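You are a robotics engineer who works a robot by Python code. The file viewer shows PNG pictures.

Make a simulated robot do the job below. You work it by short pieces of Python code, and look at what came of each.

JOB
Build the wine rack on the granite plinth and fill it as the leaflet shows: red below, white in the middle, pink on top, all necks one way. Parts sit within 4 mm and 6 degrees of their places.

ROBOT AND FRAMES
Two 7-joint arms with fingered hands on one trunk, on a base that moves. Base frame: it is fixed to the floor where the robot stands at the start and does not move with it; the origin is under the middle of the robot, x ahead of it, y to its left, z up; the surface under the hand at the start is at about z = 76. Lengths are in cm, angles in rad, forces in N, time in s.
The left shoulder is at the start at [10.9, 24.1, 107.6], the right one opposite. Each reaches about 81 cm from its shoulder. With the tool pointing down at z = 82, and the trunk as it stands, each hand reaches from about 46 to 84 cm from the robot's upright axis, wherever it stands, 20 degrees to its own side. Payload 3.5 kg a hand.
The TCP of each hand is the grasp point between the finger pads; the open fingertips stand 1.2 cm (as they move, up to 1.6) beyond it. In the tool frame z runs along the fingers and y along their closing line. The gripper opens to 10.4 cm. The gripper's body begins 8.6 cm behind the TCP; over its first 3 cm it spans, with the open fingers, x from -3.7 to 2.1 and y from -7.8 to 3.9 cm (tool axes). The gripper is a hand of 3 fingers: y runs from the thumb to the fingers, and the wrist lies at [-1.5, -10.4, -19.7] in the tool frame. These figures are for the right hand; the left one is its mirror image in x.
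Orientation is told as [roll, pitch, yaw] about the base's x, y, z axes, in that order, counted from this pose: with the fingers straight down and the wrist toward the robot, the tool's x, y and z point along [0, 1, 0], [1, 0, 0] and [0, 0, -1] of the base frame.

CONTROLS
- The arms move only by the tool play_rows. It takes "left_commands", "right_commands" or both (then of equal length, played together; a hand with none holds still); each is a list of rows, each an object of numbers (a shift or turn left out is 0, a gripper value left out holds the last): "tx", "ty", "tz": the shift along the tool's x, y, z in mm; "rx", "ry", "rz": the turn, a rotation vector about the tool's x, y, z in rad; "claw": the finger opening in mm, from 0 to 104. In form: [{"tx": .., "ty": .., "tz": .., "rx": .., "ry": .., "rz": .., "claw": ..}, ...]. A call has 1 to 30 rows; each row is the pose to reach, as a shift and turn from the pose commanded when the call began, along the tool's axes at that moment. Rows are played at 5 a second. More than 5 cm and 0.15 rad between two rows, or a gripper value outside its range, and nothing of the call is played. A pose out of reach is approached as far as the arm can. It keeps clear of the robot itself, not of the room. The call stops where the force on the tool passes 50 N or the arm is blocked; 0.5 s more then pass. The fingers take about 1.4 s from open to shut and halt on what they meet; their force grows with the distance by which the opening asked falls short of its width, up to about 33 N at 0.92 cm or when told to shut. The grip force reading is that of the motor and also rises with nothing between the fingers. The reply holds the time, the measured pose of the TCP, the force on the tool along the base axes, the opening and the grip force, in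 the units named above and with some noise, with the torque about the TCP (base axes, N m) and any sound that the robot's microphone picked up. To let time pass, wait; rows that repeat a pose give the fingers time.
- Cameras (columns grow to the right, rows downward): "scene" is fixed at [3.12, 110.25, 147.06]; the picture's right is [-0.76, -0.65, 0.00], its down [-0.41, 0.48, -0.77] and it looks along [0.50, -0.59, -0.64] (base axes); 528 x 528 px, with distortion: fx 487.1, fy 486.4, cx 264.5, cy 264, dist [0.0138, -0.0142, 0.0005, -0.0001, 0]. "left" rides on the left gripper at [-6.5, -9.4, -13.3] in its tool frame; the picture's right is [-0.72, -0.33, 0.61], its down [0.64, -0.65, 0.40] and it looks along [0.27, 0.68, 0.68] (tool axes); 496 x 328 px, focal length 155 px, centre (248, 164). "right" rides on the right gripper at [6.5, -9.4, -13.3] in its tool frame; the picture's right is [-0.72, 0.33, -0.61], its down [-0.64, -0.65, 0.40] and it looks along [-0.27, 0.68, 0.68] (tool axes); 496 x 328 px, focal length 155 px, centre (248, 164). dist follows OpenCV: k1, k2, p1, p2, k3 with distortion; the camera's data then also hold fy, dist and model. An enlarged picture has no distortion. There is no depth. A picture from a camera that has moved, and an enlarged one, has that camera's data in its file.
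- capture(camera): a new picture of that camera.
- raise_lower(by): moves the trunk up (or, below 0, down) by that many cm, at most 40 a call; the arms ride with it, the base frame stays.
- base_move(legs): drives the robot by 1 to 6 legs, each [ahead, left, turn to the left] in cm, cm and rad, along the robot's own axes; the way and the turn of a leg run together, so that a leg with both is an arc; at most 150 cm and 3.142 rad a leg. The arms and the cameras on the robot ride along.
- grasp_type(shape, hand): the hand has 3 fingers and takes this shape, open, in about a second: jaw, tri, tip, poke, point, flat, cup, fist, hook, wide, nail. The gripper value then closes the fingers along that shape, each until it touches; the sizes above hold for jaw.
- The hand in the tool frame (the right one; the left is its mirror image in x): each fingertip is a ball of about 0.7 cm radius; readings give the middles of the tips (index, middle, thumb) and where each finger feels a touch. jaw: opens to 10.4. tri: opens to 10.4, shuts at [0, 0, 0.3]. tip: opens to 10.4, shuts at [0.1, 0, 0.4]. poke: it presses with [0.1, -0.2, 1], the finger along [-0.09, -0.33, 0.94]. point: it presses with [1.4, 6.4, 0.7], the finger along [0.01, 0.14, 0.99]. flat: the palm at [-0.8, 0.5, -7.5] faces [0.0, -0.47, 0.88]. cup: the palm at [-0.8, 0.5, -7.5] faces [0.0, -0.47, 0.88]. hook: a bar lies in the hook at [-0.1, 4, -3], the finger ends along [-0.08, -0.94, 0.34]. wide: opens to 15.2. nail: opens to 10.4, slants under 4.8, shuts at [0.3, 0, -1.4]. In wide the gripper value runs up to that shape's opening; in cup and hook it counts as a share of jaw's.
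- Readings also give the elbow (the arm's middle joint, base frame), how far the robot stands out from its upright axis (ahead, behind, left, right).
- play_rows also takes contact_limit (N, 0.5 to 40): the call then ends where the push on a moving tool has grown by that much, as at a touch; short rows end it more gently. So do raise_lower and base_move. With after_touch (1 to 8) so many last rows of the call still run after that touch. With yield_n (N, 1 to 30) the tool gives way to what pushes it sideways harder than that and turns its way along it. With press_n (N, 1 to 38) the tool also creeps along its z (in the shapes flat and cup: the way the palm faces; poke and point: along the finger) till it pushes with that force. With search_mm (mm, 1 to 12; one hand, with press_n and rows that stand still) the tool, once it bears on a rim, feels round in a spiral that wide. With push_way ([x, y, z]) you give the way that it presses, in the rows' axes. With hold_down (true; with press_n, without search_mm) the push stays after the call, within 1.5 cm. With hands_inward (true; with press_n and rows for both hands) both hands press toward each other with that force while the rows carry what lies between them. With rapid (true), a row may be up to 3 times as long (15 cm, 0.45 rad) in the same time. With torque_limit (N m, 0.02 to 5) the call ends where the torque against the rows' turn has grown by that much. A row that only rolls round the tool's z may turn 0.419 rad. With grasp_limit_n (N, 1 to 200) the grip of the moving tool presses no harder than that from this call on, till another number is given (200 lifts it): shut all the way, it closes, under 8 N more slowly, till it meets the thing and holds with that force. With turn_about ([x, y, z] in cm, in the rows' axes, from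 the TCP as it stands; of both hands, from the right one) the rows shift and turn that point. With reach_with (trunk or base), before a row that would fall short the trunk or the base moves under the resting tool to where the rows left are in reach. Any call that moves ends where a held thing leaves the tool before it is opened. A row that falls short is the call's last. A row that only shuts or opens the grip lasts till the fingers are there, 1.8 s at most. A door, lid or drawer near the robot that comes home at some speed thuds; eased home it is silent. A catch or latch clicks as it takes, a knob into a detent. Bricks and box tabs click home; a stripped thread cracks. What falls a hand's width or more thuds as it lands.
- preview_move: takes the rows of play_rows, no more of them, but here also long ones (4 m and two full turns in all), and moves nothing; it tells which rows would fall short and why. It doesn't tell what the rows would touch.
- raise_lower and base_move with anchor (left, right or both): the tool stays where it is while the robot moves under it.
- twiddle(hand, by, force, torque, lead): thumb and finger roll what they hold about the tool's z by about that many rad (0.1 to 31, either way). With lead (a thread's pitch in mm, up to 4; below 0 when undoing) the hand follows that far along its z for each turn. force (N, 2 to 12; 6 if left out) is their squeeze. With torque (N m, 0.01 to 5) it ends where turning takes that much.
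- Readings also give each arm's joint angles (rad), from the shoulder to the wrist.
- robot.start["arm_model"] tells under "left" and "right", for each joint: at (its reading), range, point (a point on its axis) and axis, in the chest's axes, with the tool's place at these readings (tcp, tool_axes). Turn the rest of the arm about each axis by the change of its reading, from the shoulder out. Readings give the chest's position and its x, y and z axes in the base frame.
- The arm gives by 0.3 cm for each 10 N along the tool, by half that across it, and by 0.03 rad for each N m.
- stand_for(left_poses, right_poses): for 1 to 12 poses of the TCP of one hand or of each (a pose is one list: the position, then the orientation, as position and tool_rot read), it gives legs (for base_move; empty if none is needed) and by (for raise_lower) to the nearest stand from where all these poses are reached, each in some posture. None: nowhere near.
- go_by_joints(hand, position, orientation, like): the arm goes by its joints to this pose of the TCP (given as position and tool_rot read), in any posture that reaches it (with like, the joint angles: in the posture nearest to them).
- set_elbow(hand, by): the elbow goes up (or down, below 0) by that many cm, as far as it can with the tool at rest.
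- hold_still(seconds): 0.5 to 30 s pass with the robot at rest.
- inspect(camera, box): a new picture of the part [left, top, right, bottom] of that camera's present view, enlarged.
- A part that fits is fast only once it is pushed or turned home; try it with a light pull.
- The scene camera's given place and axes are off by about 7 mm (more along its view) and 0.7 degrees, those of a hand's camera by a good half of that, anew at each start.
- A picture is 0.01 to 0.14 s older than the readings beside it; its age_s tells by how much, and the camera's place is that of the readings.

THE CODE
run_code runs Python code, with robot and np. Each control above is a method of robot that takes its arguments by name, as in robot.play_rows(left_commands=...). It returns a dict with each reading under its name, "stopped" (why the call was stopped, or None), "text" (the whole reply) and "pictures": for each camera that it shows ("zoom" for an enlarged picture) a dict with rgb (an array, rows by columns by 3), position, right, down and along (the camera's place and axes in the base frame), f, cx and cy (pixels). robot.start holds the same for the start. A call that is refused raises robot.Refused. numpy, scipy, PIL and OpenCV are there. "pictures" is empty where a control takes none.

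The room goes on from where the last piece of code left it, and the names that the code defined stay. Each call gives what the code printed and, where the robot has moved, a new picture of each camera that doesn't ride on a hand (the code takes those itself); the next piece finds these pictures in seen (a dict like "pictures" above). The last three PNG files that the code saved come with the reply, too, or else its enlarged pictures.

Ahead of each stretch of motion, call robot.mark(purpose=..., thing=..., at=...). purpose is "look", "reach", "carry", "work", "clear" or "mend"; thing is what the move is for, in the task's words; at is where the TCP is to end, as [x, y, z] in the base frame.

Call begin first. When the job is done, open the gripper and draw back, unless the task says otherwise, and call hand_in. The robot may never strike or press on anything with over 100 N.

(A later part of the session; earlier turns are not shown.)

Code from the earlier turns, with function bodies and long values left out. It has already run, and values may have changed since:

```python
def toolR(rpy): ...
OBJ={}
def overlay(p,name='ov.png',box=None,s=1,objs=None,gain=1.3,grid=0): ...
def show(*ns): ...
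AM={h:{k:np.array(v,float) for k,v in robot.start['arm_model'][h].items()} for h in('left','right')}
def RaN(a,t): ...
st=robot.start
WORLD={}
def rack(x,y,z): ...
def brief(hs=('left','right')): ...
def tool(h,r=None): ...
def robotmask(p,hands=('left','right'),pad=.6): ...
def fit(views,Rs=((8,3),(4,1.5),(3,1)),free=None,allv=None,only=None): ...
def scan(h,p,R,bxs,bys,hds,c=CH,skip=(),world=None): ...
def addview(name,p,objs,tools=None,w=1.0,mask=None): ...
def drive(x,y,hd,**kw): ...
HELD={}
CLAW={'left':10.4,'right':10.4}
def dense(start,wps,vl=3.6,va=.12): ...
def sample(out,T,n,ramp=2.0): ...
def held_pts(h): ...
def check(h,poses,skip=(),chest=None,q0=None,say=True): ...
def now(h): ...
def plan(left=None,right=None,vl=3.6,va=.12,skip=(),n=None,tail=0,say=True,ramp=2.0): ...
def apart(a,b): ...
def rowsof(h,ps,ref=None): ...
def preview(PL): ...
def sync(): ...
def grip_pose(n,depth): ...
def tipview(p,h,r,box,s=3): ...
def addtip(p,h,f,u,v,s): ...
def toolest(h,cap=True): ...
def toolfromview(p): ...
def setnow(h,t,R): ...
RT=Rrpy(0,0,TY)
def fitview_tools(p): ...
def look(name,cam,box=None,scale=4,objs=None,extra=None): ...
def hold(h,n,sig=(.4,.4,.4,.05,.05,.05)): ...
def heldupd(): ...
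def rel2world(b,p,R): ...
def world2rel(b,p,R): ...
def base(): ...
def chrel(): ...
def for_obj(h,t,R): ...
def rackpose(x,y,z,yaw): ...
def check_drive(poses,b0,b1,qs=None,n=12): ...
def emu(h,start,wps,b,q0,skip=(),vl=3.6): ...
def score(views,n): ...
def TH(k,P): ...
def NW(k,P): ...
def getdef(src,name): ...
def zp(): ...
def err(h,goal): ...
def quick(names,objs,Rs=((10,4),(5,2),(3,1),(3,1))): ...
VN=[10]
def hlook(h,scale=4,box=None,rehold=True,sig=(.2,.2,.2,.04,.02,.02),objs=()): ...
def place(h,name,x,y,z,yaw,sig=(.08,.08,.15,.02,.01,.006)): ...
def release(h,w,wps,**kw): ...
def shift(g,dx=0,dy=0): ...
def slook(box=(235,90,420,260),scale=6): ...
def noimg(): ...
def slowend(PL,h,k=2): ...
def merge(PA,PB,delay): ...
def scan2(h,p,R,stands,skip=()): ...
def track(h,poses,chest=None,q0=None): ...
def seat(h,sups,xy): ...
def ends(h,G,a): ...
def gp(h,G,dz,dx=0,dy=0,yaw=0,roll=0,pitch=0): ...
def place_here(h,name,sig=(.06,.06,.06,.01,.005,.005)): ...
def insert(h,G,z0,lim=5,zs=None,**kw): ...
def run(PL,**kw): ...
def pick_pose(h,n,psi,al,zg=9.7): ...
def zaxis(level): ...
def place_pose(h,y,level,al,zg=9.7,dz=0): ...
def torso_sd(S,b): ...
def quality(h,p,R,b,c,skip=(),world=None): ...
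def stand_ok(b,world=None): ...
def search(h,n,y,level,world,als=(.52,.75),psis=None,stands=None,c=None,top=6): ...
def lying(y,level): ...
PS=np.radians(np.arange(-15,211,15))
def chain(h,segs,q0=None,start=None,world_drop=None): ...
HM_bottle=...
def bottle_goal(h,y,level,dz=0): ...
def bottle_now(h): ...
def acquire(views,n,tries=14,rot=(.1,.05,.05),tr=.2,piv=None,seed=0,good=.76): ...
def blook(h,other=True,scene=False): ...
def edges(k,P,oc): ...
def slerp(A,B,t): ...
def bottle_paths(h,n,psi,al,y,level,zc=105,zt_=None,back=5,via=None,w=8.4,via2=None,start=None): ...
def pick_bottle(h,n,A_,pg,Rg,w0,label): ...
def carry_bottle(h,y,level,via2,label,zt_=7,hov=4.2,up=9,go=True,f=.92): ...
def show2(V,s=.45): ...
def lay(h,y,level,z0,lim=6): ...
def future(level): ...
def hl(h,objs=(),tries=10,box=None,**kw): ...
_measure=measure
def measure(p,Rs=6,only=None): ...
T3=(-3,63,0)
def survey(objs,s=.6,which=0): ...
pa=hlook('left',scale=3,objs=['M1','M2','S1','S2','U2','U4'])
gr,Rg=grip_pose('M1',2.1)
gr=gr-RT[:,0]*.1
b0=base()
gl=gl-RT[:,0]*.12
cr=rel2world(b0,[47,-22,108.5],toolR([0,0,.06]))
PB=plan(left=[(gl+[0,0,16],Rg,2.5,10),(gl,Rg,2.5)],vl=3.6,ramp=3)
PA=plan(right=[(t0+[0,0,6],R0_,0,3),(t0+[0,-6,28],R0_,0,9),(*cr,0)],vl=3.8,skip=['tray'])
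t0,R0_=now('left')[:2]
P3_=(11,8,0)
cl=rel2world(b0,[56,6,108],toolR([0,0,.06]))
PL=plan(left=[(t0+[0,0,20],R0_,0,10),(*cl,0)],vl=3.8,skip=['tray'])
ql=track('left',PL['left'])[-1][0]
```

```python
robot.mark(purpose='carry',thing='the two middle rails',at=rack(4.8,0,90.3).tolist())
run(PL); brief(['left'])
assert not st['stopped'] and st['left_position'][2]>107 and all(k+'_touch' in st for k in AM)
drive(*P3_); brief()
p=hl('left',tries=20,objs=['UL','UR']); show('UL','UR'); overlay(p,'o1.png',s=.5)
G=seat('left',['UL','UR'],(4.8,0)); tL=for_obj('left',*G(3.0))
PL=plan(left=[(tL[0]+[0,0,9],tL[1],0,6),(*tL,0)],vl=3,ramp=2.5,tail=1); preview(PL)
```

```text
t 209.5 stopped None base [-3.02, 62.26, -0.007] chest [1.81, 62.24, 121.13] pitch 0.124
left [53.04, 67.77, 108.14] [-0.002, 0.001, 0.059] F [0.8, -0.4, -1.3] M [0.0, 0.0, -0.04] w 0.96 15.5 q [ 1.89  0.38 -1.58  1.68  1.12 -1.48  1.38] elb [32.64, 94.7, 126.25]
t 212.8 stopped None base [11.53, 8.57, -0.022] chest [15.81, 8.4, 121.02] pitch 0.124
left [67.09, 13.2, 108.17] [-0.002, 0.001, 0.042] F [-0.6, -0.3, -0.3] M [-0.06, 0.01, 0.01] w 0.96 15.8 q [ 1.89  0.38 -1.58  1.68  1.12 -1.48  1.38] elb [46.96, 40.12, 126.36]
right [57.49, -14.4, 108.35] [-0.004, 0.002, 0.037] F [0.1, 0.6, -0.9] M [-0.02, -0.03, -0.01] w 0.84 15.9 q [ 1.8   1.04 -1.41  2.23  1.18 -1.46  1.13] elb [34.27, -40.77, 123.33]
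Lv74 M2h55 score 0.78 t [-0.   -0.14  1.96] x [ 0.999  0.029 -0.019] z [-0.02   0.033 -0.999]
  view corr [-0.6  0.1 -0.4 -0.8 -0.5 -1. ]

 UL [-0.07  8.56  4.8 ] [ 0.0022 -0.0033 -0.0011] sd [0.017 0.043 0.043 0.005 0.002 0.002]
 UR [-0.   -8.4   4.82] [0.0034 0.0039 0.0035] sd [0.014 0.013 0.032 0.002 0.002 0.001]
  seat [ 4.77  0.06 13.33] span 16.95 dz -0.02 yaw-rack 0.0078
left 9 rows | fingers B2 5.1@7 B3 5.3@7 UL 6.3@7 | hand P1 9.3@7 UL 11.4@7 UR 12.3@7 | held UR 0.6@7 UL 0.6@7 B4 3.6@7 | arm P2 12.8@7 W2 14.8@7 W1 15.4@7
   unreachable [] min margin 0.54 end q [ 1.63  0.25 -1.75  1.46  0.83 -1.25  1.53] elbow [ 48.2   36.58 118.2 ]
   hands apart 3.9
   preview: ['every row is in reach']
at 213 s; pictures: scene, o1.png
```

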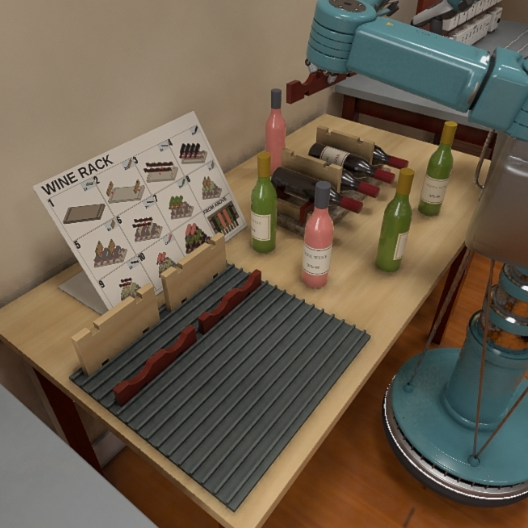

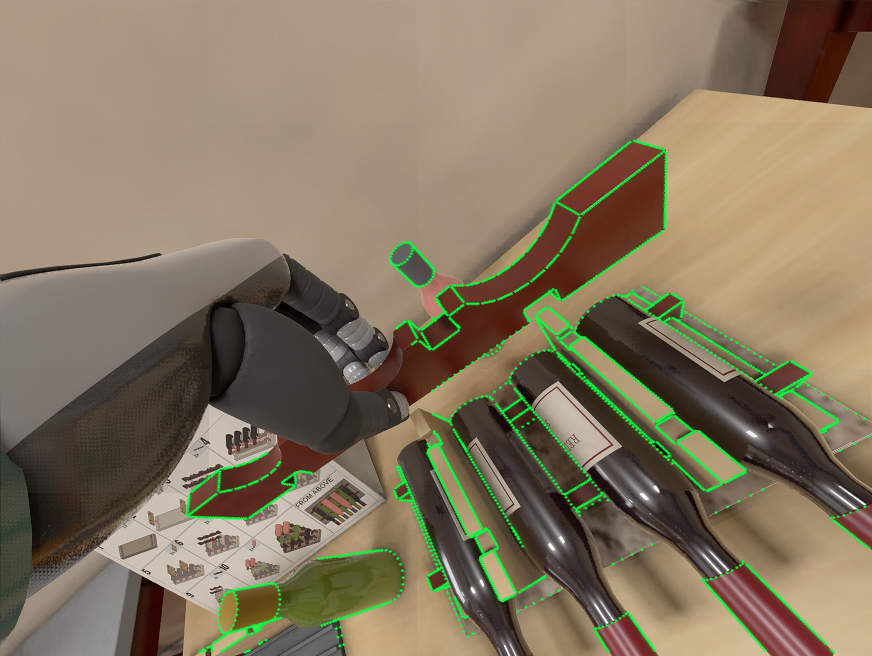

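```python
robot.mark(purpose='carry',thing='rear middle rail',at=for_obj('left',*G(0))[0].tolist())
run(PL); brief(['left'])
p=hl('left',objs=['UL','UR']); G=seat('left',['UL','UR'],(4.8,0)); ends('left',G,8.5); overlay(p,'o1.png',s=.5);
```

```text
t 214.7 stopped None base [11.54, 8.52, -0.022] chest [15.9, 8.26, 121.02] pitch 0.125
left [70.9, 10.89, 93.27] [-0.023, -0.033, 0.102] F [0.9, -0.7, -0.7] M [-0.06, 0.01, 0.02] w 0.96 16.0 q [ 1.62  0.26 -1.73  1.48  0.82 -1.27  1.53] elb [48.25, 36.59, 117.83]
Lv75 M2h56 score 0.77 t [-0.   -0.15  1.95] x [ 0.999  0.032 -0.019] z [-0.02   0.036 -0.999]
  view corr [ 0.3 -0.2 -0.4  1.  -0.5 -2.4]
  seat [ 4.74  0.05 13.33] span 16.93 dz -0.02 yaw-rack 0.0099
  off mm [-1.68 -0.99 30.68] mrad [-3.6  3.  -3.7]
   end [-0.1  8.5  0. ] off mm [-1.4 -1.  30.4]
   end [ 0.1 -8.5 -0. ] off mm [-2. -1. 31.]
at 215 s; pictures: scene, o1.png
```

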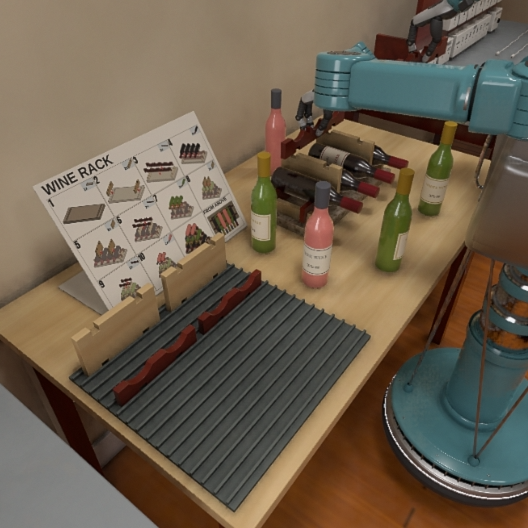

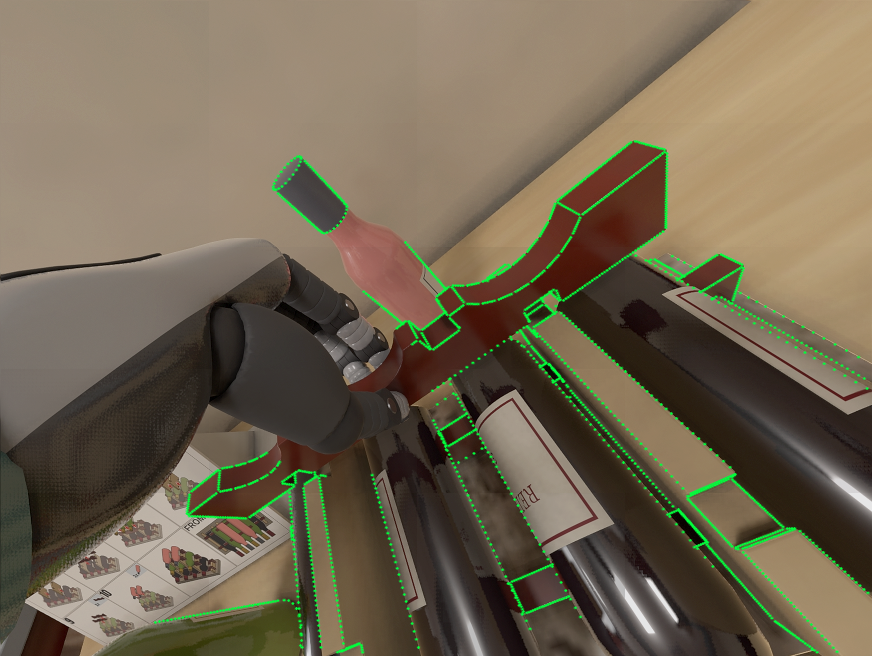

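```python
e,_=err('left',G(0))
insert('left',G,30.5,dx=.35*e[0],dy=.35*e[1],zs=[29,27,24,20.5,16.5,13,9.5,5.5,2,0,-1.2])
p=hl('left',objs=['UL','UR']); G=seat('left',['UL','UR'],(4.8,0)); ends('left',G,8.5); noimg()
```

```text
off mm [-1.68 -0.99 30.68] mrad [-3.6  3.  -3.7]
left F [1.0, 0.6, 1.4] M [-0.04, -0.02, 0.03] elb [48.13, 35.89, 116.81] t 217.1
Lv76 M2h57 score 0.76 t [ 0.06 -0.17  1.92] x [ 0.999  0.034 -0.016] z [-0.017  0.03  -0.999]
  view corr [-0.1  1.1  0.1 -1.1  0.1 -0.9]
  seat [ 4.75  0.04 13.33] span 16.93 dz 0.02 yaw-rack 0.0031
  off mm [0.73 0.05 0.43] mrad [ 0.7 -4.6  2.6]
   end [-0.   8.5  0. ] off mm [0.5 0.1 0.5]
   end [ 0.  -8.5 -0. ] off mm [0.9 0.1 0.4]
at 217 s; pictures: scene, none.png
```

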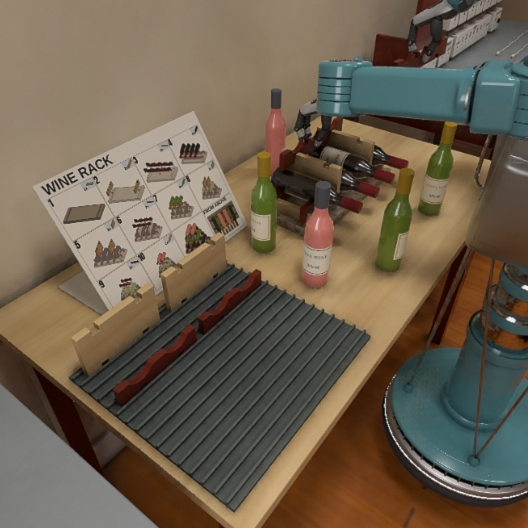

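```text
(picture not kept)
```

```python
place_here('left','MB')
Wf=dict(WORLD); Wf['mf']=('M',*rackpose(-4.8,0,zp()-1.15+1.8+9.2,np.pi/2)); B_now=[tuple(base())]
search('left','W1',8.5,2,Wf,als=(.45,.6),psis=-PS,stands=B_now,top=6)
search('right','W3',0,2,Wf,als=(.45,.6),psis=PS,stands=B_now,top=4)
search('right','W2',-8.5,2,{k:v for k,v in Wf.items() if k not in('W1','W3')},als=(.45,.6),psis=PS,stands=B_now,top=4)
search('left','W2',0,2,{k:v for k,v in Wf.items() if k not in('W1','W3')},als=(.45,.6),psis=-PS,stands=B_now,top=3)
h='left'; CLAW[h]=3.0; WORLD['mf']=Wf['mf']
for psi,al in((-75,.55),(-90,.55),(-105,.55)):
    print(psi); A_,B_,pg,Rg=bottle_paths(h,'W1',psi,al,8.5,2,via=[(64,28,106,.4)],via2=[(64,32,102,.45)],zc=105,zt_=12); A_[0]=(A_[0][0],A_[0][1],3.,5); chain(h,[(A_,['W1'],None),(B_,[],'W1')])
WORLD.pop('mf'); noimg()
```

```text
placed MB [ 4.82  0.05 12.16]
left W1 -> y 8.5 5
   0.85 pick 1.41 place 1.35 hand 2.8/7.2 psi -90 al 0.60 (11.22, 8.62, -0.021) [ 0.3  0.8 -0.2  1.3  1.8 -0.9 -0.1] [ 25.  53. 100.]
   0.82 pick 1.40 place 1.35 hand 2.5/7.7 psi -75 al 0.45 (11.22, 8.62, -0.021) [ 1.   1.2 -1.7  1.5 -2.3 -0.4 -1.4] [ 29.  60. 112.]
   0.79 pick 1.28 place 1.35 hand 2.3/7.2 psi -75 al 0.60 (11.22, 8.62, -0.021) [ 0.3  1.1 -0.6  1.6  2.2 -0.2 -0.1] [ 24.  59. 107.]
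   0.77 pick 1.41 place 1.35 hand 2.2/7.2 psi -105 al 0.60 (11.22, 8.62, -0.021) [ 0.6  0.7 -0.3  1.   1.9 -1.2 -0.4] [ 31.  52. 102.]
   0.42 pick 0.42 place 1.35 hand 1.9/7.2 psi -120 al 0.60 (11.22, 8.62, -0.021) [ 0.9  0.6 -0.2  0.4  1.6 -1.6 -0.7] [ 39.  48. 105.]
right W3 -> y 0 11
   0.86 pick 0.94 place 1.41 hand 2.8/7.7 psi 90 al 0.45 (11.22, 8.62, -0.021) [-0.1  1.  -0.8  2.2 -0.6 -0.1  2.4] [ 15. -40. 103.]
   0.79 pick 1.41 place 1.41 hand 2.3/7.2 psi 150 al 0.60 (11.22, 8.62, -0.021) [ 1.   0.9 -1.5  1.7  2.3 -0.9 -0.5] [ 33. -37. 107.]
   0.79 pick 1.38 place 1.41 hand 2.3/7.2 psi 180 al 0.60 (11.22, 8.62, -0.021) [ 1.2  0.6 -1.6  1.4  2.3 -1.3 -0.7] [ 40. -30. 107.]
   0.79 pick 1.41 place 1.41 hand 2.3/7.2 psi 135 al 0.60 (11.22, 8.62, -0.021) [ 1.   1.  -1.6  1.9  2.3 -0.5 -0.4] [ 31. -40. 109.]
right W2 -> y -8.5 6
   0.96 pick 1.41 place 1.41 hand 3.7/7.2 psi 135 al 0.60 (11.22, 8.62, -0.021) [ 1.2  0.2 -1.9  1.7  0.5 -0.2  1.7] [ 43. -19. 106.]
   0.97 pick 1.01 place 1.41 hand 3.8/7.2 psi 120 al 0.60 (11.22, 8.62, -0.021) [ 1.1  0.2 -1.9  1.9 -0.1 -0.5  2.3] [ 42. -20. 104.]
   0.91 pick 1.33 place 1.41 hand 3.3/7.2 psi 150 al 0.60 (11.22, 8.62, -0.021) [ 1.3  0.1 -1.9  1.5  2.4 -0.3 -0.2] [ 44. -16. 108.]
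   0.91 pick 1.26 place 1.41 hand 3.3/7.7 psi 120 al 0.45 (11.22, 8.62, -0.021) [ 0.9  0.3 -1.8  1.8 -0.1 -0.3  2.2] [ 38. -22. 100.]
left W2 -> y 0 7
   1.01 pick 1.01 place 1.41 hand 5.0/7.7 psi -90 al 0.45 (11.22, 8.62, -0.021) [-0.5 -0.1  0.5  2.2  1.5 -1.3 -0.2] [ 2. 33. 95.]
   0.99 pick 0.99 place 1.41 hand 4.0/7.2 psi -105 al 0.60 (11.22, 8.62, -0.021) [-0.4  0.   0.5  2.2  1.3 -1.6 -0.2] [ 6. 34. 93.]
   0.93 pick 1.28 place 1.41 hand 3.5/7.7 psi -105 al 0.45 (11.22, 8.62, -0.021) [-0.4  0.1  0.5  2.1  1.5 -1.5 -0.2] [ 6. 37. 94.]
-75
left 19 rows | fingers MB 0.7@0 B2 3.6@0 U4 3.8@17 | hand P2 2.5@18 W1 3.1@18 U4 3.3@18 | arm P2 5.5@18 S2 9.9@18 U4 11.8@18
   unreachable [] min margin 0.40 end q [ 0.15  0.95 -0.29  1.55  1.96 -0.44  0.06] elbow [ 21.91  56.29 102.69]
   max joint step 1.85 torso 21.3 min|q6| 0.33 min elbow z 103
left 25 rows | fingers mf 4.1@24 U4 4.2@0 UL 6.3@24 | hand P2 2.5@0 U4 3.9@0 S2 7.7@0 | held table 0.1@0 mf 2.0@24 MB 3.0@24 | arm P2 5.1@24 S2 10.7@0 U4 12.3@0
   unreachable [] min margin 0.43 end q [ 1.03  0.8  -0.99  2.08  0.94 -0.99 -0.57] elbow [ 37.5   51.82 107.95]
   max joint step 0.08 torso 21.3 min|q6| 0.35 min elbow z 103
   preview: ['every row is in reach']
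-90
left 19 rows | fingers MB 0.7@0 B2 3.6@0 B3 3.9@0 | hand U4 2.3@18 W1 3.1@18 P2 5.7@18 | arm U4 8.2@18 S2 9.0@18 P2 9.6@18
   unreachable [] min margin 0.10 end q [ 0.57  1.07 -0.82  1.28  2.58 -0.66 -0.47] elbow [ 27.58  57.5  106.83]
   max joint step 0.37 torso 21.3 min|q6| 0.62 min elbow z 107
left 23 rows | fingers mf 4.1@22 U4 4.8@0 UL 6.3@22 | hand U4 3.0@0 P2 5.7@0 S2 7.8@0 | held table 0.2@0 mf 2.0@22 MB 3.0@22 | arm P2 6.7@22 U4 8.8@0 S2 9.9@0
   unreachable [] min margin 0.33 end q [ 1.16  0.85 -1.15  2.08  0.95 -0.9  -0.49] elbow [ 38.12  52.75 110.59]
   max joint step 0.10 torso 21.3 min|q6| 0.62 min elbow z 107
   preview: ['every row is in reach']
-105
left 18 rows | fingers MB 0.7@0 B2 3.7@0 B3 4.0@0 | hand U4 1.6@17 W1 3.1@17 MB 6.2@0 | arm U4 4.8@17 S2 9.3@17 P2 10.9@17
   unreachable [] min margin 0.26 end q [ 0.81  0.92 -0.94  0.93  2.52 -1.07 -0.59] elbow [ 32.69  54.65 106.35]
   max joint step 0.33 torso 21.3 min|q6| 0.80 min elbow z 106
left 22 rows | fingers mf 4.1@21 U4 4.7@0 leaflet 6.2@0 | hand U4 2.4@0 leaflet 8.0@0 S2 8.9@0 | held table 0.2@0 mf 2.0@21 MB 3.0@21 | arm U4 5.6@0 P2 6.9@21 S2 10.2@0
   unreachable [] min margin 0.35 end q [ 1.18  0.85 -1.18  2.08  0.95 -0.89 -0.48] elbow [ 38.21  52.85 110.98]
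   max joint step 0.12 torso 21.3 min|q6| 0.89 min elbow z 107
   preview: ['every row is in reach']
at 217 s; pictures: scene, none.png
```

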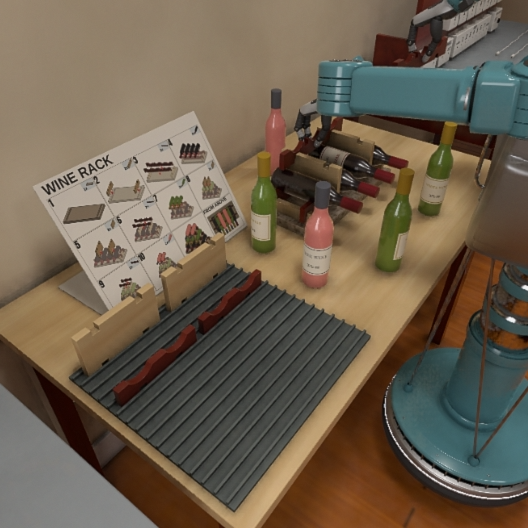

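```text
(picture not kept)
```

```python
WORLD['mf']=Wf['mf']; t0,R0_=now(h)[:2]
for psi,al,yw in((-86,.62,-.5),(-86,.62,-.9),(-92,.62,-.7)):
    pg,Rg=pick_pose(h,'W1',np.radians(psi),al); hh=Rg[:,2]*[1,1,0]; hh/=np.linalg.norm(hh); Ry=toolR([0,0,yw])
    top=pg-hh*5; top[2]=104.5
    A_=[(t0+[0,0,9],R0_,3,5),(np.array([65,25,106]),slerp(Ry,Rg,.25),6,10),(top,slerp(Ry,Rg,.8),8.4,8),(pg-hh*2.5+[0,0,5],Rg,8.4,3),(pg,Rg,8.4)]
    print(psi,yw); chain(h,[(A_,['W1'],None)])
WORLD.pop('mf')
pb=hl('right',tries=20); G=seat('right',['UL','UR'],(-4.8,0)); tR=for_obj('right',*G(3.0))
PB=plan(right=[(tR[0]+[0,0,13],tR[1],0,8),(*tR,0)],vl=3.3,ramp=2.5,tail=1); noimg()
```

```text
-86 -0.5
left 19 rows | fingers MB 0.7@0 B2 3.6@0 B3 3.9@0 | hand W1 2.8@18 U4 3.2@18 P2 4.3@18 | arm P2 8.3@18 U4 9.9@18 S2 10.3@18
   unreachable [] min margin 0.15 end q [ 0.61  1.15 -0.95  1.42  2.61 -0.47 -0.45] elbow [ 27.03  58.73 108.89]
   max joint step 0.22 torso 21.3 min|q6| 0.47 min elbow z 109
   preview: ['every row is in reach']
-86 -0.9
left 20 rows | fingers MB 0.7@0 B2 3.7@0 B3 3.9@0 | hand W1 2.8@19 U4 3.2@19 P2 4.3@19 | arm P2 8.3@19 U4 9.9@19 S2 10.3@19
   unreachable [] min margin 0.17 end q [ 0.59  1.15 -0.91  1.42  2.58 -0.47 -0.43] elbow [ 26.89  58.66 108.64]
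   max joint step 0.26 torso 21.3 min|q6| 0.47 min elbow z 109
   preview: ['every row is in reach']
-92 -0.7
left 19 rows | fingers MB 0.7@0 B2 3.7@0 B3 3.9@0 | hand W1 2.8@18 U4 3.0@18 P2 5.6@18 | arm U4 8.6@18 P2 9.9@18 S2 10.2@18
   unreachable [] min margin 0.17 end q [ 0.69  1.11 -0.99  1.31  2.6  -0.63 -0.5 ] elbow [ 28.47  58.06 108.58]
   max joint step 0.23 torso 21.3 min|q6| 0.63 min elbow z 109
   preview: ['every row is in reach']
Rv77 M1h58 score 0.79 t [-0.06 -0.13  2.06] x [ 1.     0.019 -0.008] z [-0.009  0.037 -0.999]
  view corr [-1.1  1.   0.9  1.2  0.6  0.5]
  seat [-4.85  0.01 13.36] span 16.94 dz 0.11 yaw-rack 0.0031
right 14 rows | fingers B3 5.3@12 B2 5.4@12 MB 6.3@12 | hand MB 10.5@12 W3 11.5@12 UR 11.6@12 | held UR 0.5@12 UL 0.6@12 B2 3.6@12 | arm W3 10.8@12 UR 19.1@12 W2 19.5@12
   unreachable [] min margin 0.29 end q [ 1.55  0.2  -1.68  1.75  0.72 -1.42  1.55] elbow [ 46.94 -19.47 116.2 ]
   hands apart -6.2
at 217 s; pictures: scene, none.png
```

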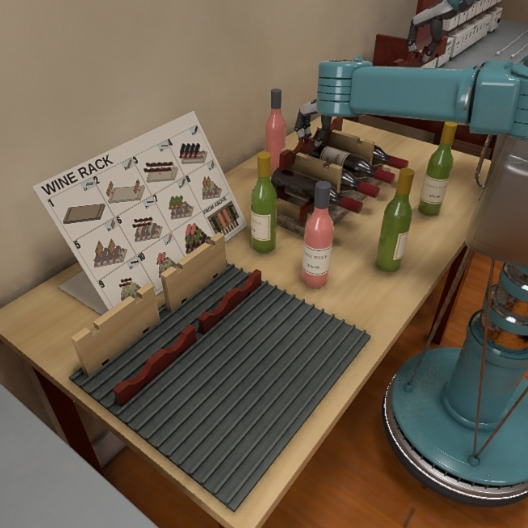

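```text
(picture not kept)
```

```python
pgL,RgL=pick_pose('left','W1',np.radians(-91),.62); hhL=RgL[:,2]*[1,1,0]; hhL/=np.linalg.norm(hhL); Ry=toolR([0,0,-.7]); top=pgL-hhL*5; top[2]=104.5
PA=release('left',3.0,[(t0+[0,0,9],R0_,3,5),(np.array([65,25,106]),slerp(Ry,RgL,.25),6,10),(top,slerp(Ry,RgL,.8),8.4)],vl=3.8,va=.13)
PL=merge(PA,PB,6); preview(PL)
assert min(apart(x,y) for x,y in zip(PL['left'],PL['right']))>3
robot.mark(purpose='carry',thing='front middle rail',at=for_obj('right',*G(0))[0].tolist())
run(PL); brief()
p=hl('right',objs=['UL','UR','MB']); G=seat('right',['UL','UR'],(-4.8,0)); ends('right',G,8.5); overlay(p,'o1.png',s=.5);
```

```text
left 14 rows | fingers MB 0.7@0 B2 3.7@0 B3 4.0@0 | hand MB 6.2@0 P1 9.1@0 UL 10.1@0 | arm P2 12.0@0 W2 14.2@0 W1 14.7@0
   unreachable [] min margin 0.48 end q [ 1.43  1.4  -1.38  1.5   2.38 -0.86 -0.14] elbow [ 26.68  61.36 119.27]
   hands apart 3.9
   merged 20 rows; apart 3.8@2
   preview: ['every row is in reach']
t 222.6 stopped None base [11.21, 8.62, -0.021] chest [15.74, 8.31, 121.04] pitch 0.124
left [63.26, 44.75, 104.18] [-0.764, -0.059, -0.145] F [-0.1, 0.7, -0.7] M [0.0, 0.0, 0.03] w 8.35 0.1 q [ 1.44  1.41 -1.41  1.51  2.4  -0.84 -0.16] elb [26.19, 61.57, 119.55]
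right [61.41, 10.42, 93.25] [-0.005, -0.041, 0.084] F [-0.4, -0.8, -0.6] M [0.0, -0.03, 0.0] w 0.84 15.7 q [ 1.57  0.2  -1.7   1.75  0.73 -1.41  1.57] elb [46.92, -19.28, 116.89]
Rv78 M1h59 score 0.78 t [-0.14 -0.14  2.04] x [1.    0.019 0.018] z [ 0.018  0.018 -1.   ]
  view corr [ 0.3  0.5  0.5  0.3  0.3 -0.6]
  seat [-4.8   0.06 13.32] span 16.99 dz -0.00 yaw-rack 0.0045
  off mm [-0.73 -1.07 30.8 ] mrad [-24.5 -23.8  -2.3]
   end [-0.   8.5  0. ] off mm [-0.5 -1.1 28.7]
   end [ 0.  -8.5 -0. ] off mm [-0.9 -1.1 32.9]
at 223 s; pictures: scene, o1.png
```

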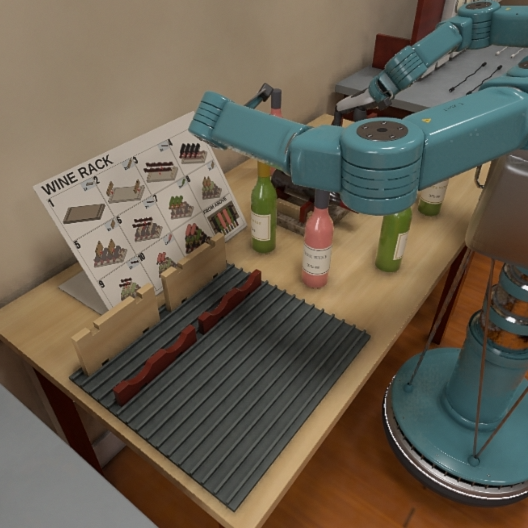

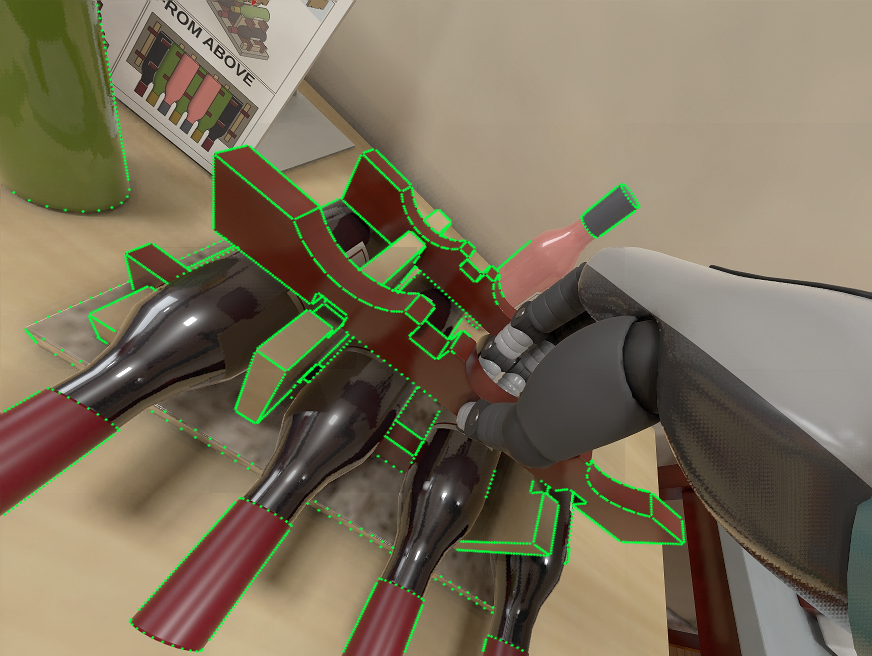

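```python
e,_=err('right',G(0))
insert('right',G,30.5,dx=.3*e[0],dy=.3*e[1],zs=[29.5,27.5,24.5,20.5,16.5,13,9.5,5.5,2,0,-1.2])
p=hl('right',objs=['UL','UR']); G=seat('right',['UL','UR'],(-4.8,0)); ends('right',G,8.5); noimg()
```

```text
off mm [-0.73 -1.07 30.8 ] mrad [-24.5 -23.8  -2.3]
STOPPED stopped in row 11 (right hand): the force on the tool changed by as much as was asked; the commanded pose now 
right F [-0.7, -0.8, 1.1] M [-0.01, -0.02, -0.02] elb [46.88, -19.6, 114.96] t 225.6
Rv79 M1h60 score 0.74 t [-0.15 -0.15  2.02] x [1.    0.017 0.014] z [ 0.014  0.013 -1.   ]
  view corr [-1.3 -0.8 -0.1  1.8  1.2 -0.3]
  seat [-4.82  0.02 13.31] span 17.00 dz -0.00 yaw-rack 0.0035
  off mm [ 0.53 -0.52  0.72] mrad [-0.3 -2.8  0.3]
   end [-0.   8.5  0. ] off mm [ 0.5 -0.5  0.7]
   end [ 0.  -8.5 -0. ] off mm [ 0.5 -0.5  0.7]
at 226 s; pictures: scene, none.png
```

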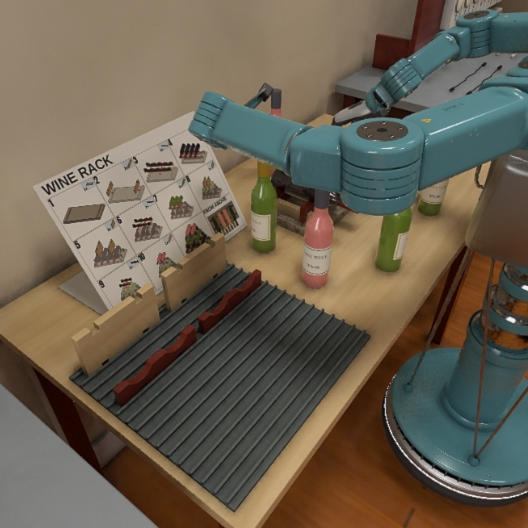

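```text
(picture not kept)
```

```python
place_here('right','MF'); h='right'; CLAW[h]=3.0; t0,R0_=now(h)[:2]
def pathW3(psi,al):
    pg,Rg=pick_pose(h,'W3',np.radians(psi),al); hh=Rg[:,2]*[1,1,0]; hh/=np.linalg.norm(hh); Ry=toolR([0,0,.9])
    top=pg-hh*8; top[2]=98
    A_=[(t0+[0,0,8],R0_,3,5),(np.array([56,-2,103]),slerp(Ry,Rg,.25),6,8),(top,slerp(Ry,Rg,.9),8.2,6),(pg-hh*3+[0,0,4],Rg,8.2,3),(pg,Rg,8.2)]
    pp,Rp=place_pose(h,0,2,al+.08); B_=[(pg+[0,0,12],Rg,0,6),(np.array([52,4,104]),slerp(Rg,Rp,.5),0,10),(pp+[0,0,9],slerp(Rg,Rp,.92),0,5),(pp+[0,0,3.5],Rp,0)]
    return A_,B_,pg,Rg
for psi in (140,152):
    print(psi); A_,B_,pg,Rg=pathW3(psi,.55); chain(h,[(A_,['W3'],None),(B_,[],'W3')])
noimg()
```

```text
placed MF [-4.77 -0.03 12.18]
140
right 18 rows | fingers MF 0.7@0 B4 2.0@17 B3 2.9@17 | hand B4 2.4@17 W3 3.1@17 MF 6.3@0 | arm W3 9.9@0 B4 13.4@17 table 13.8@17
   unreachable [] min margin 0.51 end q [ 0.85  0.94 -1.39  1.82  2.27 -0.73 -0.42] elbow [ 30.39 -38.84 106.18]
   max joint step 0.23 torso 12.6 min|q6| 0.73 min elbow z 106
right 20 rows | fingers B4 2.7@0 MF 3.8@19 B3 3.9@0 | hand B4 3.1@0 B3 8.0@0 UR 9.5@0 | held table 0.2@0 MF 1.8@19 MB 2.6@19 | arm B4 13.8@0 table 14.7@0 MF 16.7@0
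   unreachable [] min margin 0.42 end q [ 1.5   0.45 -1.55  1.81  0.98 -0.75 -0.34] elbow [ 44.83 -27.04 115.35]
   max joint step 0.15 torso 11.0 min|q6| 0.72 min elbow z 107
   preview: ['every row is in reach']
152
right 19 rows | fingers MF 0.7@0 B4 2.0@18 B3 2.4@18 | hand B4 1.9@18 W3 3.1@18 B3 6.2@18 | arm W3 9.9@0 B4 11.6@18 MF 12.8@18
   unreachable [] min margin 0.53 end q [ 0.9   0.83 -1.37  1.68  2.25 -0.98 -0.46] elbow [ 32.97 -36.39 105.11]
   max joint step 0.23 torso 13.2 min|q6| 0.98 min elbow z 105
right 20 rows | fingers B4 2.8@0 B3 3.4@0 MF 3.8@19 | hand B4 2.7@0 B3 6.6@0 UR 8.2@0 | held table 0.2@0 MF 1.8@19 MB 2.6@19 | arm B4 12.1@0 MF 12.9@0 LF 14.1@0
   unreachable [] min margin 0.55 end q [ 1.43  0.45 -1.46  1.81  0.97 -0.81 -0.39] elbow [ 44.46 -26.92 113.56]
   max joint step 0.15 torso 11.7 min|q6| 0.81 min elbow z 105
   preview: ['every row is in reach']
at 226 s; pictures: scene, none.png
```

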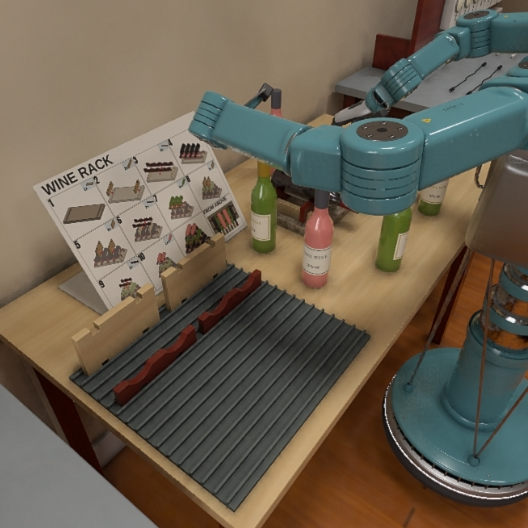

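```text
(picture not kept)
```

```python
A_,B_,pgR,RgR=pathW3(138,.55)
PA=release('right',3.0,A_,vl=3.6,va=.125,ramp=2.5,skip=['W3'])
setnow('left',*toolest('left'))
PB=plan(left=[(pgL-hhL*2.5+[0,0,5],RgL,8.4,3),(pgL,RgL,8.4)],vl=2.6,va=.08,ramp=2.5,skip=['W1'])
PL=merge(PA,PB,len(PA['right'])-len(PB['left']))
for k in PL: PL[k]+=[PL[k][-1],(*PL[k][-1][:2],0.)]
preview(PL)
robot.mark(purpose='reach',thing='white wine bottles',at=pgR.tolist())
run(PL,grasp_limit_n=200); brief(); print([st.get(k+'_touch') for k in AM])
for k in AM: setnow(k,*toolest(k))
hold('left','W1'); hold('right','W3'); heldupd(); noimg()
PL=carry_bottle('left',8.5,2,[(64,32,103,.45)],'white wine bottle',hov=3.8,zt_=12,go=False)
```

```text
right 19 rows | fingers MF 0.7@0 B4 2.0@18 B3 3.0@18 | hand B4 2.5@18 W3 3.1@18 MF 5.9@0 | arm W3 9.7@0 B4 13.7@18 table 13.8@18
   unreachable [] min margin 0.51 end q [ 0.85  0.96 -1.4   1.85  2.28 -0.68 -0.42] elbow [ 30.05 -39.2  106.45]
   hands apart 27.3
left 10 rows | fingers U4 4.9@9 leaflet 5.7@9 P2 7.7@9 | hand W1 2.8@9 U4 3.0@9 P2 5.3@9 | arm U4 8.8@9 P2 9.6@9 S2 10.2@9
   unreachable [] min margin 0.20 end q [ 0.62  1.1  -0.89  1.33  2.53 -0.62 -0.44] elbow [ 27.86  58.   107.92]
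   hands apart 26.4
   merged 20 rows; apart 27.3@0
   preview: ['every row is in reach']
t 233.1 stopped None base [11.21, 8.63, -0.021] chest [15.75, 8.31, 121.06] pitch 0.123
left [63.27, 39.56, 86.04] [-0.946, -0.001, -0.016] F [0.1, -1.7, -0.4] M [0.02, -0.03, 0.01] w 4.58 33.0 q [ 0.73  1.14 -1.07  1.34  2.68 -0.58 -0.53] elb [28.33, 58.5, 109.46]
right [40.73, -0.33, 85.81] [1.023, 0.0, 0.842] F [-1.2, 0.5, 0.8] M [0.0, -0.02, 0.06] w 4.53 32.5 q [ 0.86  0.96 -1.42  1.84  2.29 -0.68 -0.43] elb [30.5, -39.07, 106.59]
[[[-0.48, 2.92, 0.28], [1.04, 2.86, 0.43], [-0.01, -2.78, 0.24]], [[0.51, 2.63, 0.33], [-1.15, 2.68, 0.27], [0.0, -3.0, 0.14]]]
left W1h61 base [8.01 0.   5.76] axis [-0.81  0.   -0.58]
right W3h62 base [-8.31 -0.2   4.9 ] axis [ 0.85  0.   -0.52]
left 24 rows | fingers MF 4.2@22 U4 5.6@0 UL 6.5@22 | hand U4 4.1@0 P2 5.3@0 W2 8.1@22 | held table 0.4@0 MF 2.4@22 MB 3.1@22 | arm P2 6.7@22 U4 9.8@0 S2 11.5@0
   unreachable [] min margin 0.25 end q [ 1.16  0.87 -1.19  2.12  0.86 -0.87 -0.44] elbow [ 37.74  53.25 110.84]
   hands apart 17.6
   preview: ['every row is in reach']
at 233 s; pictures: scene, none.png
```

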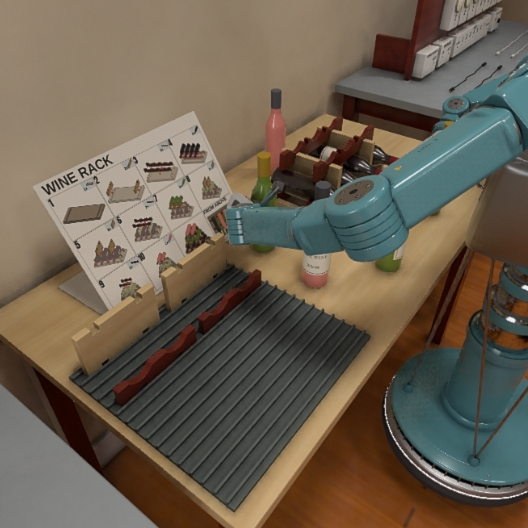

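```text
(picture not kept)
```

```python
HM=HM_bottle; h='left'
carry_bottle('left',8.5,2,[(64,32,103,.45)],'white wine bottle',hov=3.8,zt_=12)
def blook(h,other=True,scene=False):
    import io,contextlib
    o='left' if h=='right' else 'right'
    hold(h,HELD[h][0],sig=(.5,.5,.5,.1,.1,.1)); n=HELD[h][0]; V=[]
    for c in [h]+([o] if other else []):
        VN[0]+=1; V.append(look(c[0].upper()+'v%d'%VN[0],c,None,3))
    if scene: V.append(slook((235,50,420,240),5))
    names=[v['name'] for v in V]
    with contextlib.redirect_stdout(io.StringIO()):
        for v in V:
            if v['cam']!='scene':
                hh=[x for x in v['objs'] if OBJ[x]['parent'] in AM]
                for x in hh: v['objs'].remove(x)
                quick([v['name']],[],Rs=((8,3),(4,1.5),(3,1))); v['objs']+=hh; v['skip']=[x for x in hh if x!=n]
        setnow(h,*toolfromview(V[0]))
        for v in V[1:]: v['tools'][h]=now(h)[:2]
        acquire(names,n,tries=24,rot=(.04,.06,.04),tr=.15,good=.74); quick(names,[n],Rs=((4,1.5),(3,1))); heldupd()
    _,k,t,R=HELD[h]; print(names,n,'score',[float(round(score([x],n),2)) for x in names],'base',t,'axis',np.round(R[:,2],3)); bottle_now(h)
    return V
def measure(p,Rs=6,only=None):
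    ok=[n for n in p['objs'] if not(OBJ[n]['parent'] in AM and p['cam'] in AM and OBJ[n]['parent']!=p['cam'] and OBJ[n]['kind']!='B') and n not in p.get('skip',())]
    ok=[n for n in ok if not only or n in only]
    if ok: _measure(p,Rs,ok)
V=blook('left',other=True); show2(V)
```

```text
left 24 rows | fingers MF 4.2@22 U4 5.6@0 UL 6.5@22 | hand U4 4.1@0 P2 5.3@0 W2 8.1@22 | held table 0.4@0 MF 2.4@22 MB 3.1@22 | arm P2 6.7@22 U4 9.8@0 S2 11.5@0
   unreachable [] min margin 0.25 end q [ 1.16  0.87 -1.19  2.12  0.86 -0.87 -0.44] elbow [ 37.74  53.25 110.84]
   hands apart 17.6
t 238.2 stopped None base [11.21, 8.63, -0.021] chest [15.79, 8.32, 121.06] pitch 0.124
left [62.81, 19.19, 97.73] [0.699, -0.007, -1.509] F [0.3, -0.4, -7.1] M [-0.01, 0.06, -0.01] w 4.35 32.3 q [ 1.23  0.9  -1.28  2.13  0.86 -0.82 -0.4 ] elb [38.1, 54.02, 112.17]
['Lv80', 'Rv81'] W1h63 score [0.69, 0.67] base [ 7.64 -0.09  6.4 ] axis [-0.77  0.   -0.64]
  bottle base [ 7.14  8.73 21.65] axis z 97.76 dir [-1. -0.  0.] at rails [array([ 8.72, 21.65]), array([ 8.72, 21.67])]
at 238 s; pictures: scene, o1.png
```

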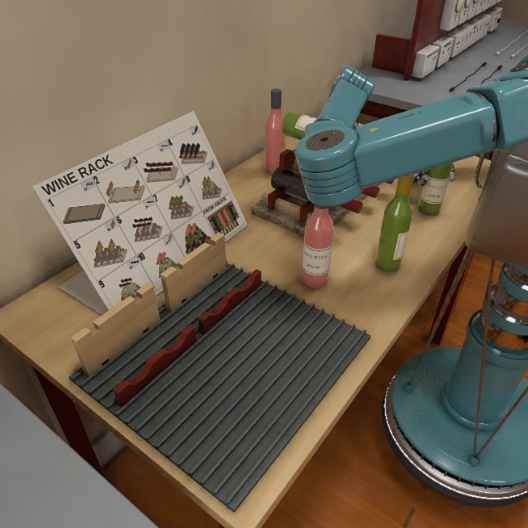

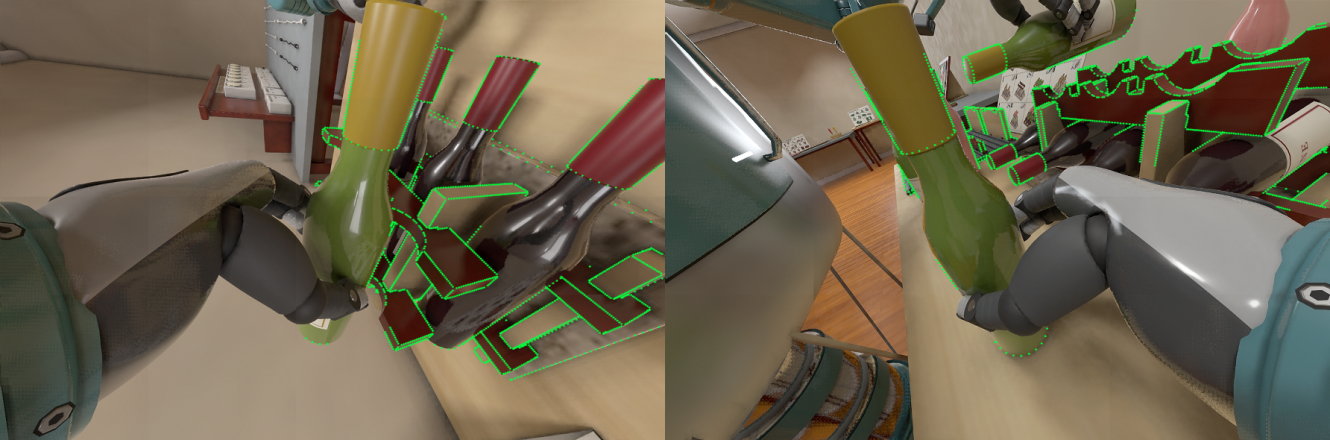

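```python
lay('left',8.5,2,3.9)
V=blook('left'); noimg()
```

```text
left 11 rows | fingers MF 0.3@10 UL 2.9@10 B2 4.4@10 | hand MF 6.6@10 W2 7.4@8 UL 8.0@10 | held MB -1.8@10 MF -1.8@10 UL -0.1@10 | arm P2 4.5@10 W2 10.2@10 MF 15.0@10
   unreachable [] min margin 0.40 end q [ 1.16  0.87 -1.33  2.07  0.76 -0.75 -0.39] elbow [ 37.59  53.22 110.39]
STOPPED stopped in row 11 (left hand): the force on the tool changed by as much as was asked; the commanded pose now l
left [62.96, 18.83, 93.82] F [0.2, 0.6, -4.1] M [0.0, 0.04, 0.05] t 241.3 elb [37.52, 53.27, 110.18]
['Lv82', 'Rv83'] W1h64 score [0.58, 0.66] base [7.73 0.   6.35] axis [-0.77 -0.01 -0.64]
  bottle base [ 7.32  8.34 17.95] axis z 94.05 dir [-1.    0.01 -0.01] at rails [array([ 8.36, 17.92]), array([ 8.43, 17.83])]
at 241 s; pictures: scene, none.png
```

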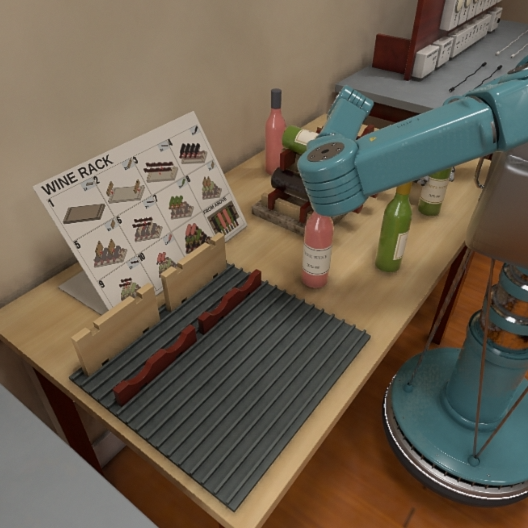

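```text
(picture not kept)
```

```python
place_here('left','B5',sig=(.3,.2,.2,.02,.02,.02)); h='left'; CLAW[h]=6.8; t0,R0_=now(h)[:2]
Hk=dict(HELD)
for psi,al in((-105,.5),(-120,.55),(-130,.6)):
    print('left',psi); A_,B_,pg,Rg=bottle_paths(h,'W2',psi,al,0,2,via=[(50,30,107,.5)],via2=[(48,20,103,.5)],zc=104,zt_=12,back=4); chain(h,[(A_,['W2'],None),(B_,[],'W2')])
h='right'; HELD.pop('right'); WORLD['x']=lying(0,2); s0=place_pose(h,0,2,.63); q0=np.array([1.45,.45,-1.6,1.75,.9,-.7,-.35])
for psi,al in((135,.55),(150,.55),(160,.5)):
    print('right',psi); A_,B_,pg,Rg=bottle_paths(h,'W2',psi,al,-8.5,2,via=[(52,14,103,.5)],via2=[(48,14,103,.5)],zc=97,zt_=12,back=9,start=s0); chain(h,[(A_,['W2'],None),(B_,[],'W2')],q0=q0,start=(*s0,6.8))
WORLD.pop('x'); HELD.update(Hk); noimg()
```

```text
placed B5 [ 7.32  8.34 17.95]
left -105
left 23 rows | fingers B5 0.6@0 MF 1.8@0 P2 3.7@20 | hand P2 2.9@20 W2 3.3@22 B5 3.8@0 | arm P2 5.5@0 W2 11.2@0 tray 11.7@22
   unreachable [] min margin 0.07 end q [-0.61  0.96 -0.02  2.12  2.1  -0.57 -0.39] elbow [  9.22  57.14 105.96]
   max joint step 2.51 torso 11.0 min|q6| 0.40 min elbow z 106
left 22 rows | fingers B5 2.3@21 MF 4.1@21 P2 5.4@0 | hand P2 3.6@0 B5 7.9@21 MF 11.0@21 | held B5 -0.1@14 table 0.2@0 MF 2.0@21 | arm P2 -1.4@20 B5 11.6@21 tray 12.6@0
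   unreachable [] min margin -0.00 end q [ 0.85  0.33 -0.73  1.94  0.72 -1.34 -0.69] elbow [ 39.4   39.86 100.45]
   max joint step 2.25 torso 9.2 min|q6| 0.25 min elbow z 100
   preview: ['left hand would fall short: row 14, 15, 16, 17, 18 (row 14: joint 3, 5 at its end (1 is at the shoulder); short by 3.6 cm and 0.035 rad; another posture of the arm reaches the last pose; with reach_with the robot looks for a place from which the rows are in reach)']
left -120
left 22 rows | fingers B5 0.6@0 MF 1.8@0 P2 4.5@19 | hand P2 1.3@20 W2 3.1@21 B5 3.8@0 | arm P2 4.1@21 W2 11.2@0 tray 12.6@21
   unreachable [] min margin 0.01 end q [ 0.44  1.39 -1.23  2.04  2.82 -0.48 -0.98] elbow [ 22.33  61.43 113.43]
   max joint step 0.94 torso 11.8 min|q6| 0.48 min elbow z 111
left 22 rows | fingers B5 2.3@21 MF 4.1@21 B1 5.6@0 | hand P2 1.6@0 B5 7.3@21 B1 9.8@0 | held B5 -0.3@14 table 0.1@0 MF 2.0@21 | arm P2 1.5@21 tray 13.4@0 B5 13.5@21
   unreachable [] min margin 0.05 end q [ 1.11  0.54 -1.1   1.97  0.77 -1.08 -0.42] elbow [ 41.98  45.06 106.89]
   max joint step 0.34 torso 10.1 min|q6| 0.44 min elbow z 107
   preview: ['every row is in reach']
left -130
left 21 rows | fingers B5 0.6@0 MF 1.8@0 B1 4.0@20 | hand P2 -1.0@17 W2 2.9@20 B5 3.8@0 | arm P2 1.5@20 W2 11.2@0 tray 13.6@20
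   unreachable [] min margin 0.24 end q [ 0.75  1.35 -1.47  2.    2.62 -0.59 -0.83] elbow [ 24.66  60.99 113.35]
   max joint step 0.40 torso 12.4 min|q6| 0.59 min elbow z 111
left 21 rows | fingers B5 2.3@20 MF 4.1@20 B1 5.0@0 | hand P2 -0.2@0 B5 6.6@20 B1 8.7@0 | held B5 -0.6@13 table 0.2@0 MF 2.0@20 | arm P2 1.7@0 B5 13.3@20 tray 14.4@0
   unreachable [] min margin 0.15 end q [ 1.51  0.62 -1.59  2.    0.71 -0.82 -0.05] elbow [ 44.28  47.04 115.85]
   max joint step 0.22 torso 10.7 min|q6| 0.60 min elbow z 114
   preview: ['every row is in reach']
right 135
right 20 rows | fingers B5 -0.1@16 x 0.6@0 MF 1.9@0 | hand B5 -0.5@16 x 0.8@16 W2 3.1@19 | arm x 2.1@18 B3 6.3@19 B5 7.1@19
   unreachable [] min margin 0.59 end q [ 0.87  0.24 -1.55  1.7   1.17 -0.4   0.75] elbow [ 37.46 -20.69  98.79]
   max joint step 0.11 torso 7.7 min|q6| 0.40 min elbow z 99
right 21 rows | fingers x 2.2@20 B1 3.9@0 B5 3.9@2 | hand x 1.7@0 B5 2.3@1 B1 4.0@0 | held B5 -2.1@9 x -0.6@13 table 0.2@0 | arm x 2.3@0 B3 7.0@0 B5 7.2@0
   unreachable [] min margin 0.45 end q [ 1.42  0.71 -1.44  1.91  1.11 -0.73 -0.59] elbow [ 40.82 -33.68 114.35]
   max joint step 0.16 torso 7.7 min|q6| 0.43 min elbow z 99
right 150
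right 19 rows | fingers x 0.6@0 B5 0.6@0 MF 1.9@0 | hand x -3.9@17 B5 -1.4@16 B2 2.6@18 | arm x -3.2@17 B5 3.4@18 B3 4.6@18
   unreachable [] min margin 0.54 end q [ 0.93  0.14 -1.51  1.48  1.8  -0.62  0.09] elbow [ 39.2  -17.68 100.02]
   max joint step 0.14 torso 10.5 min|q6| 0.62 min elbow z 100
right 21 rows | fingers x 2.2@20 B1 3.9@0 MF 4.1@20 | hand x -3.5@0 B5 -0.1@1 B2 3.3@0 | held B5 -1.9@9 x -0.7@13 table 0.1@0 | arm x -2.9@0 B5 3.5@0 B3 5.3@0
   unreachable [] min margin 0.55 end q [ 1.47  0.71 -1.51  1.91  1.12 -0.69 -0.56] elbow [ 41.03 -33.77 115.47]
   max joint step 0.14 torso 8.7 min|q6| 0.60 min elbow z 100
right 160
right 20 rows | fingers B5 -0.1@16 x 0.6@0 MF 1.8@0 | hand x -6.0@19 B5 -2.8@17 B2 1.5@19 | arm x -5.5@19 B5 1.5@19 B2 3.5@19
   unreachable [] min margin 0.43 end q [ 0.95  0.03 -1.47  1.25  2.03 -0.85 -0.2 ] elbow [ 39.69 -14.39 100.5 ]
   max joint step 0.16 torso 10.9 min|q6| 0.71 min elbow z 100
right 20 rows | fingers x 2.3@19 B5 3.8@2 MF 4.1@19 | hand x -5.6@0 B5 -2.8@1 B2 2.3@0 | held B5 -2.9@9 x -0.4@12 table 0.2@0 | arm x -5.0@0 B5 1.5@0 B2 4.3@0
   unreachable [] min margin 0.44 end q [ 1.45  0.69 -1.47  1.88  1.2  -0.74 -0.61] elbow [ 41.24 -33.39 115.13]
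   max joint step 0.14 torso 9.1 min|q6| 0.74 min elbow z 101
at 241 s; pictures: scene, none.png
```

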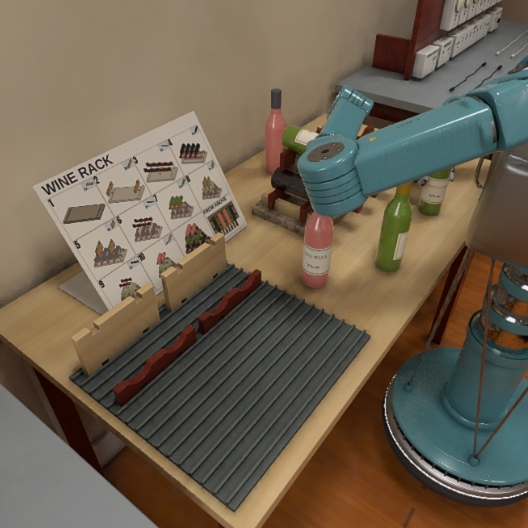

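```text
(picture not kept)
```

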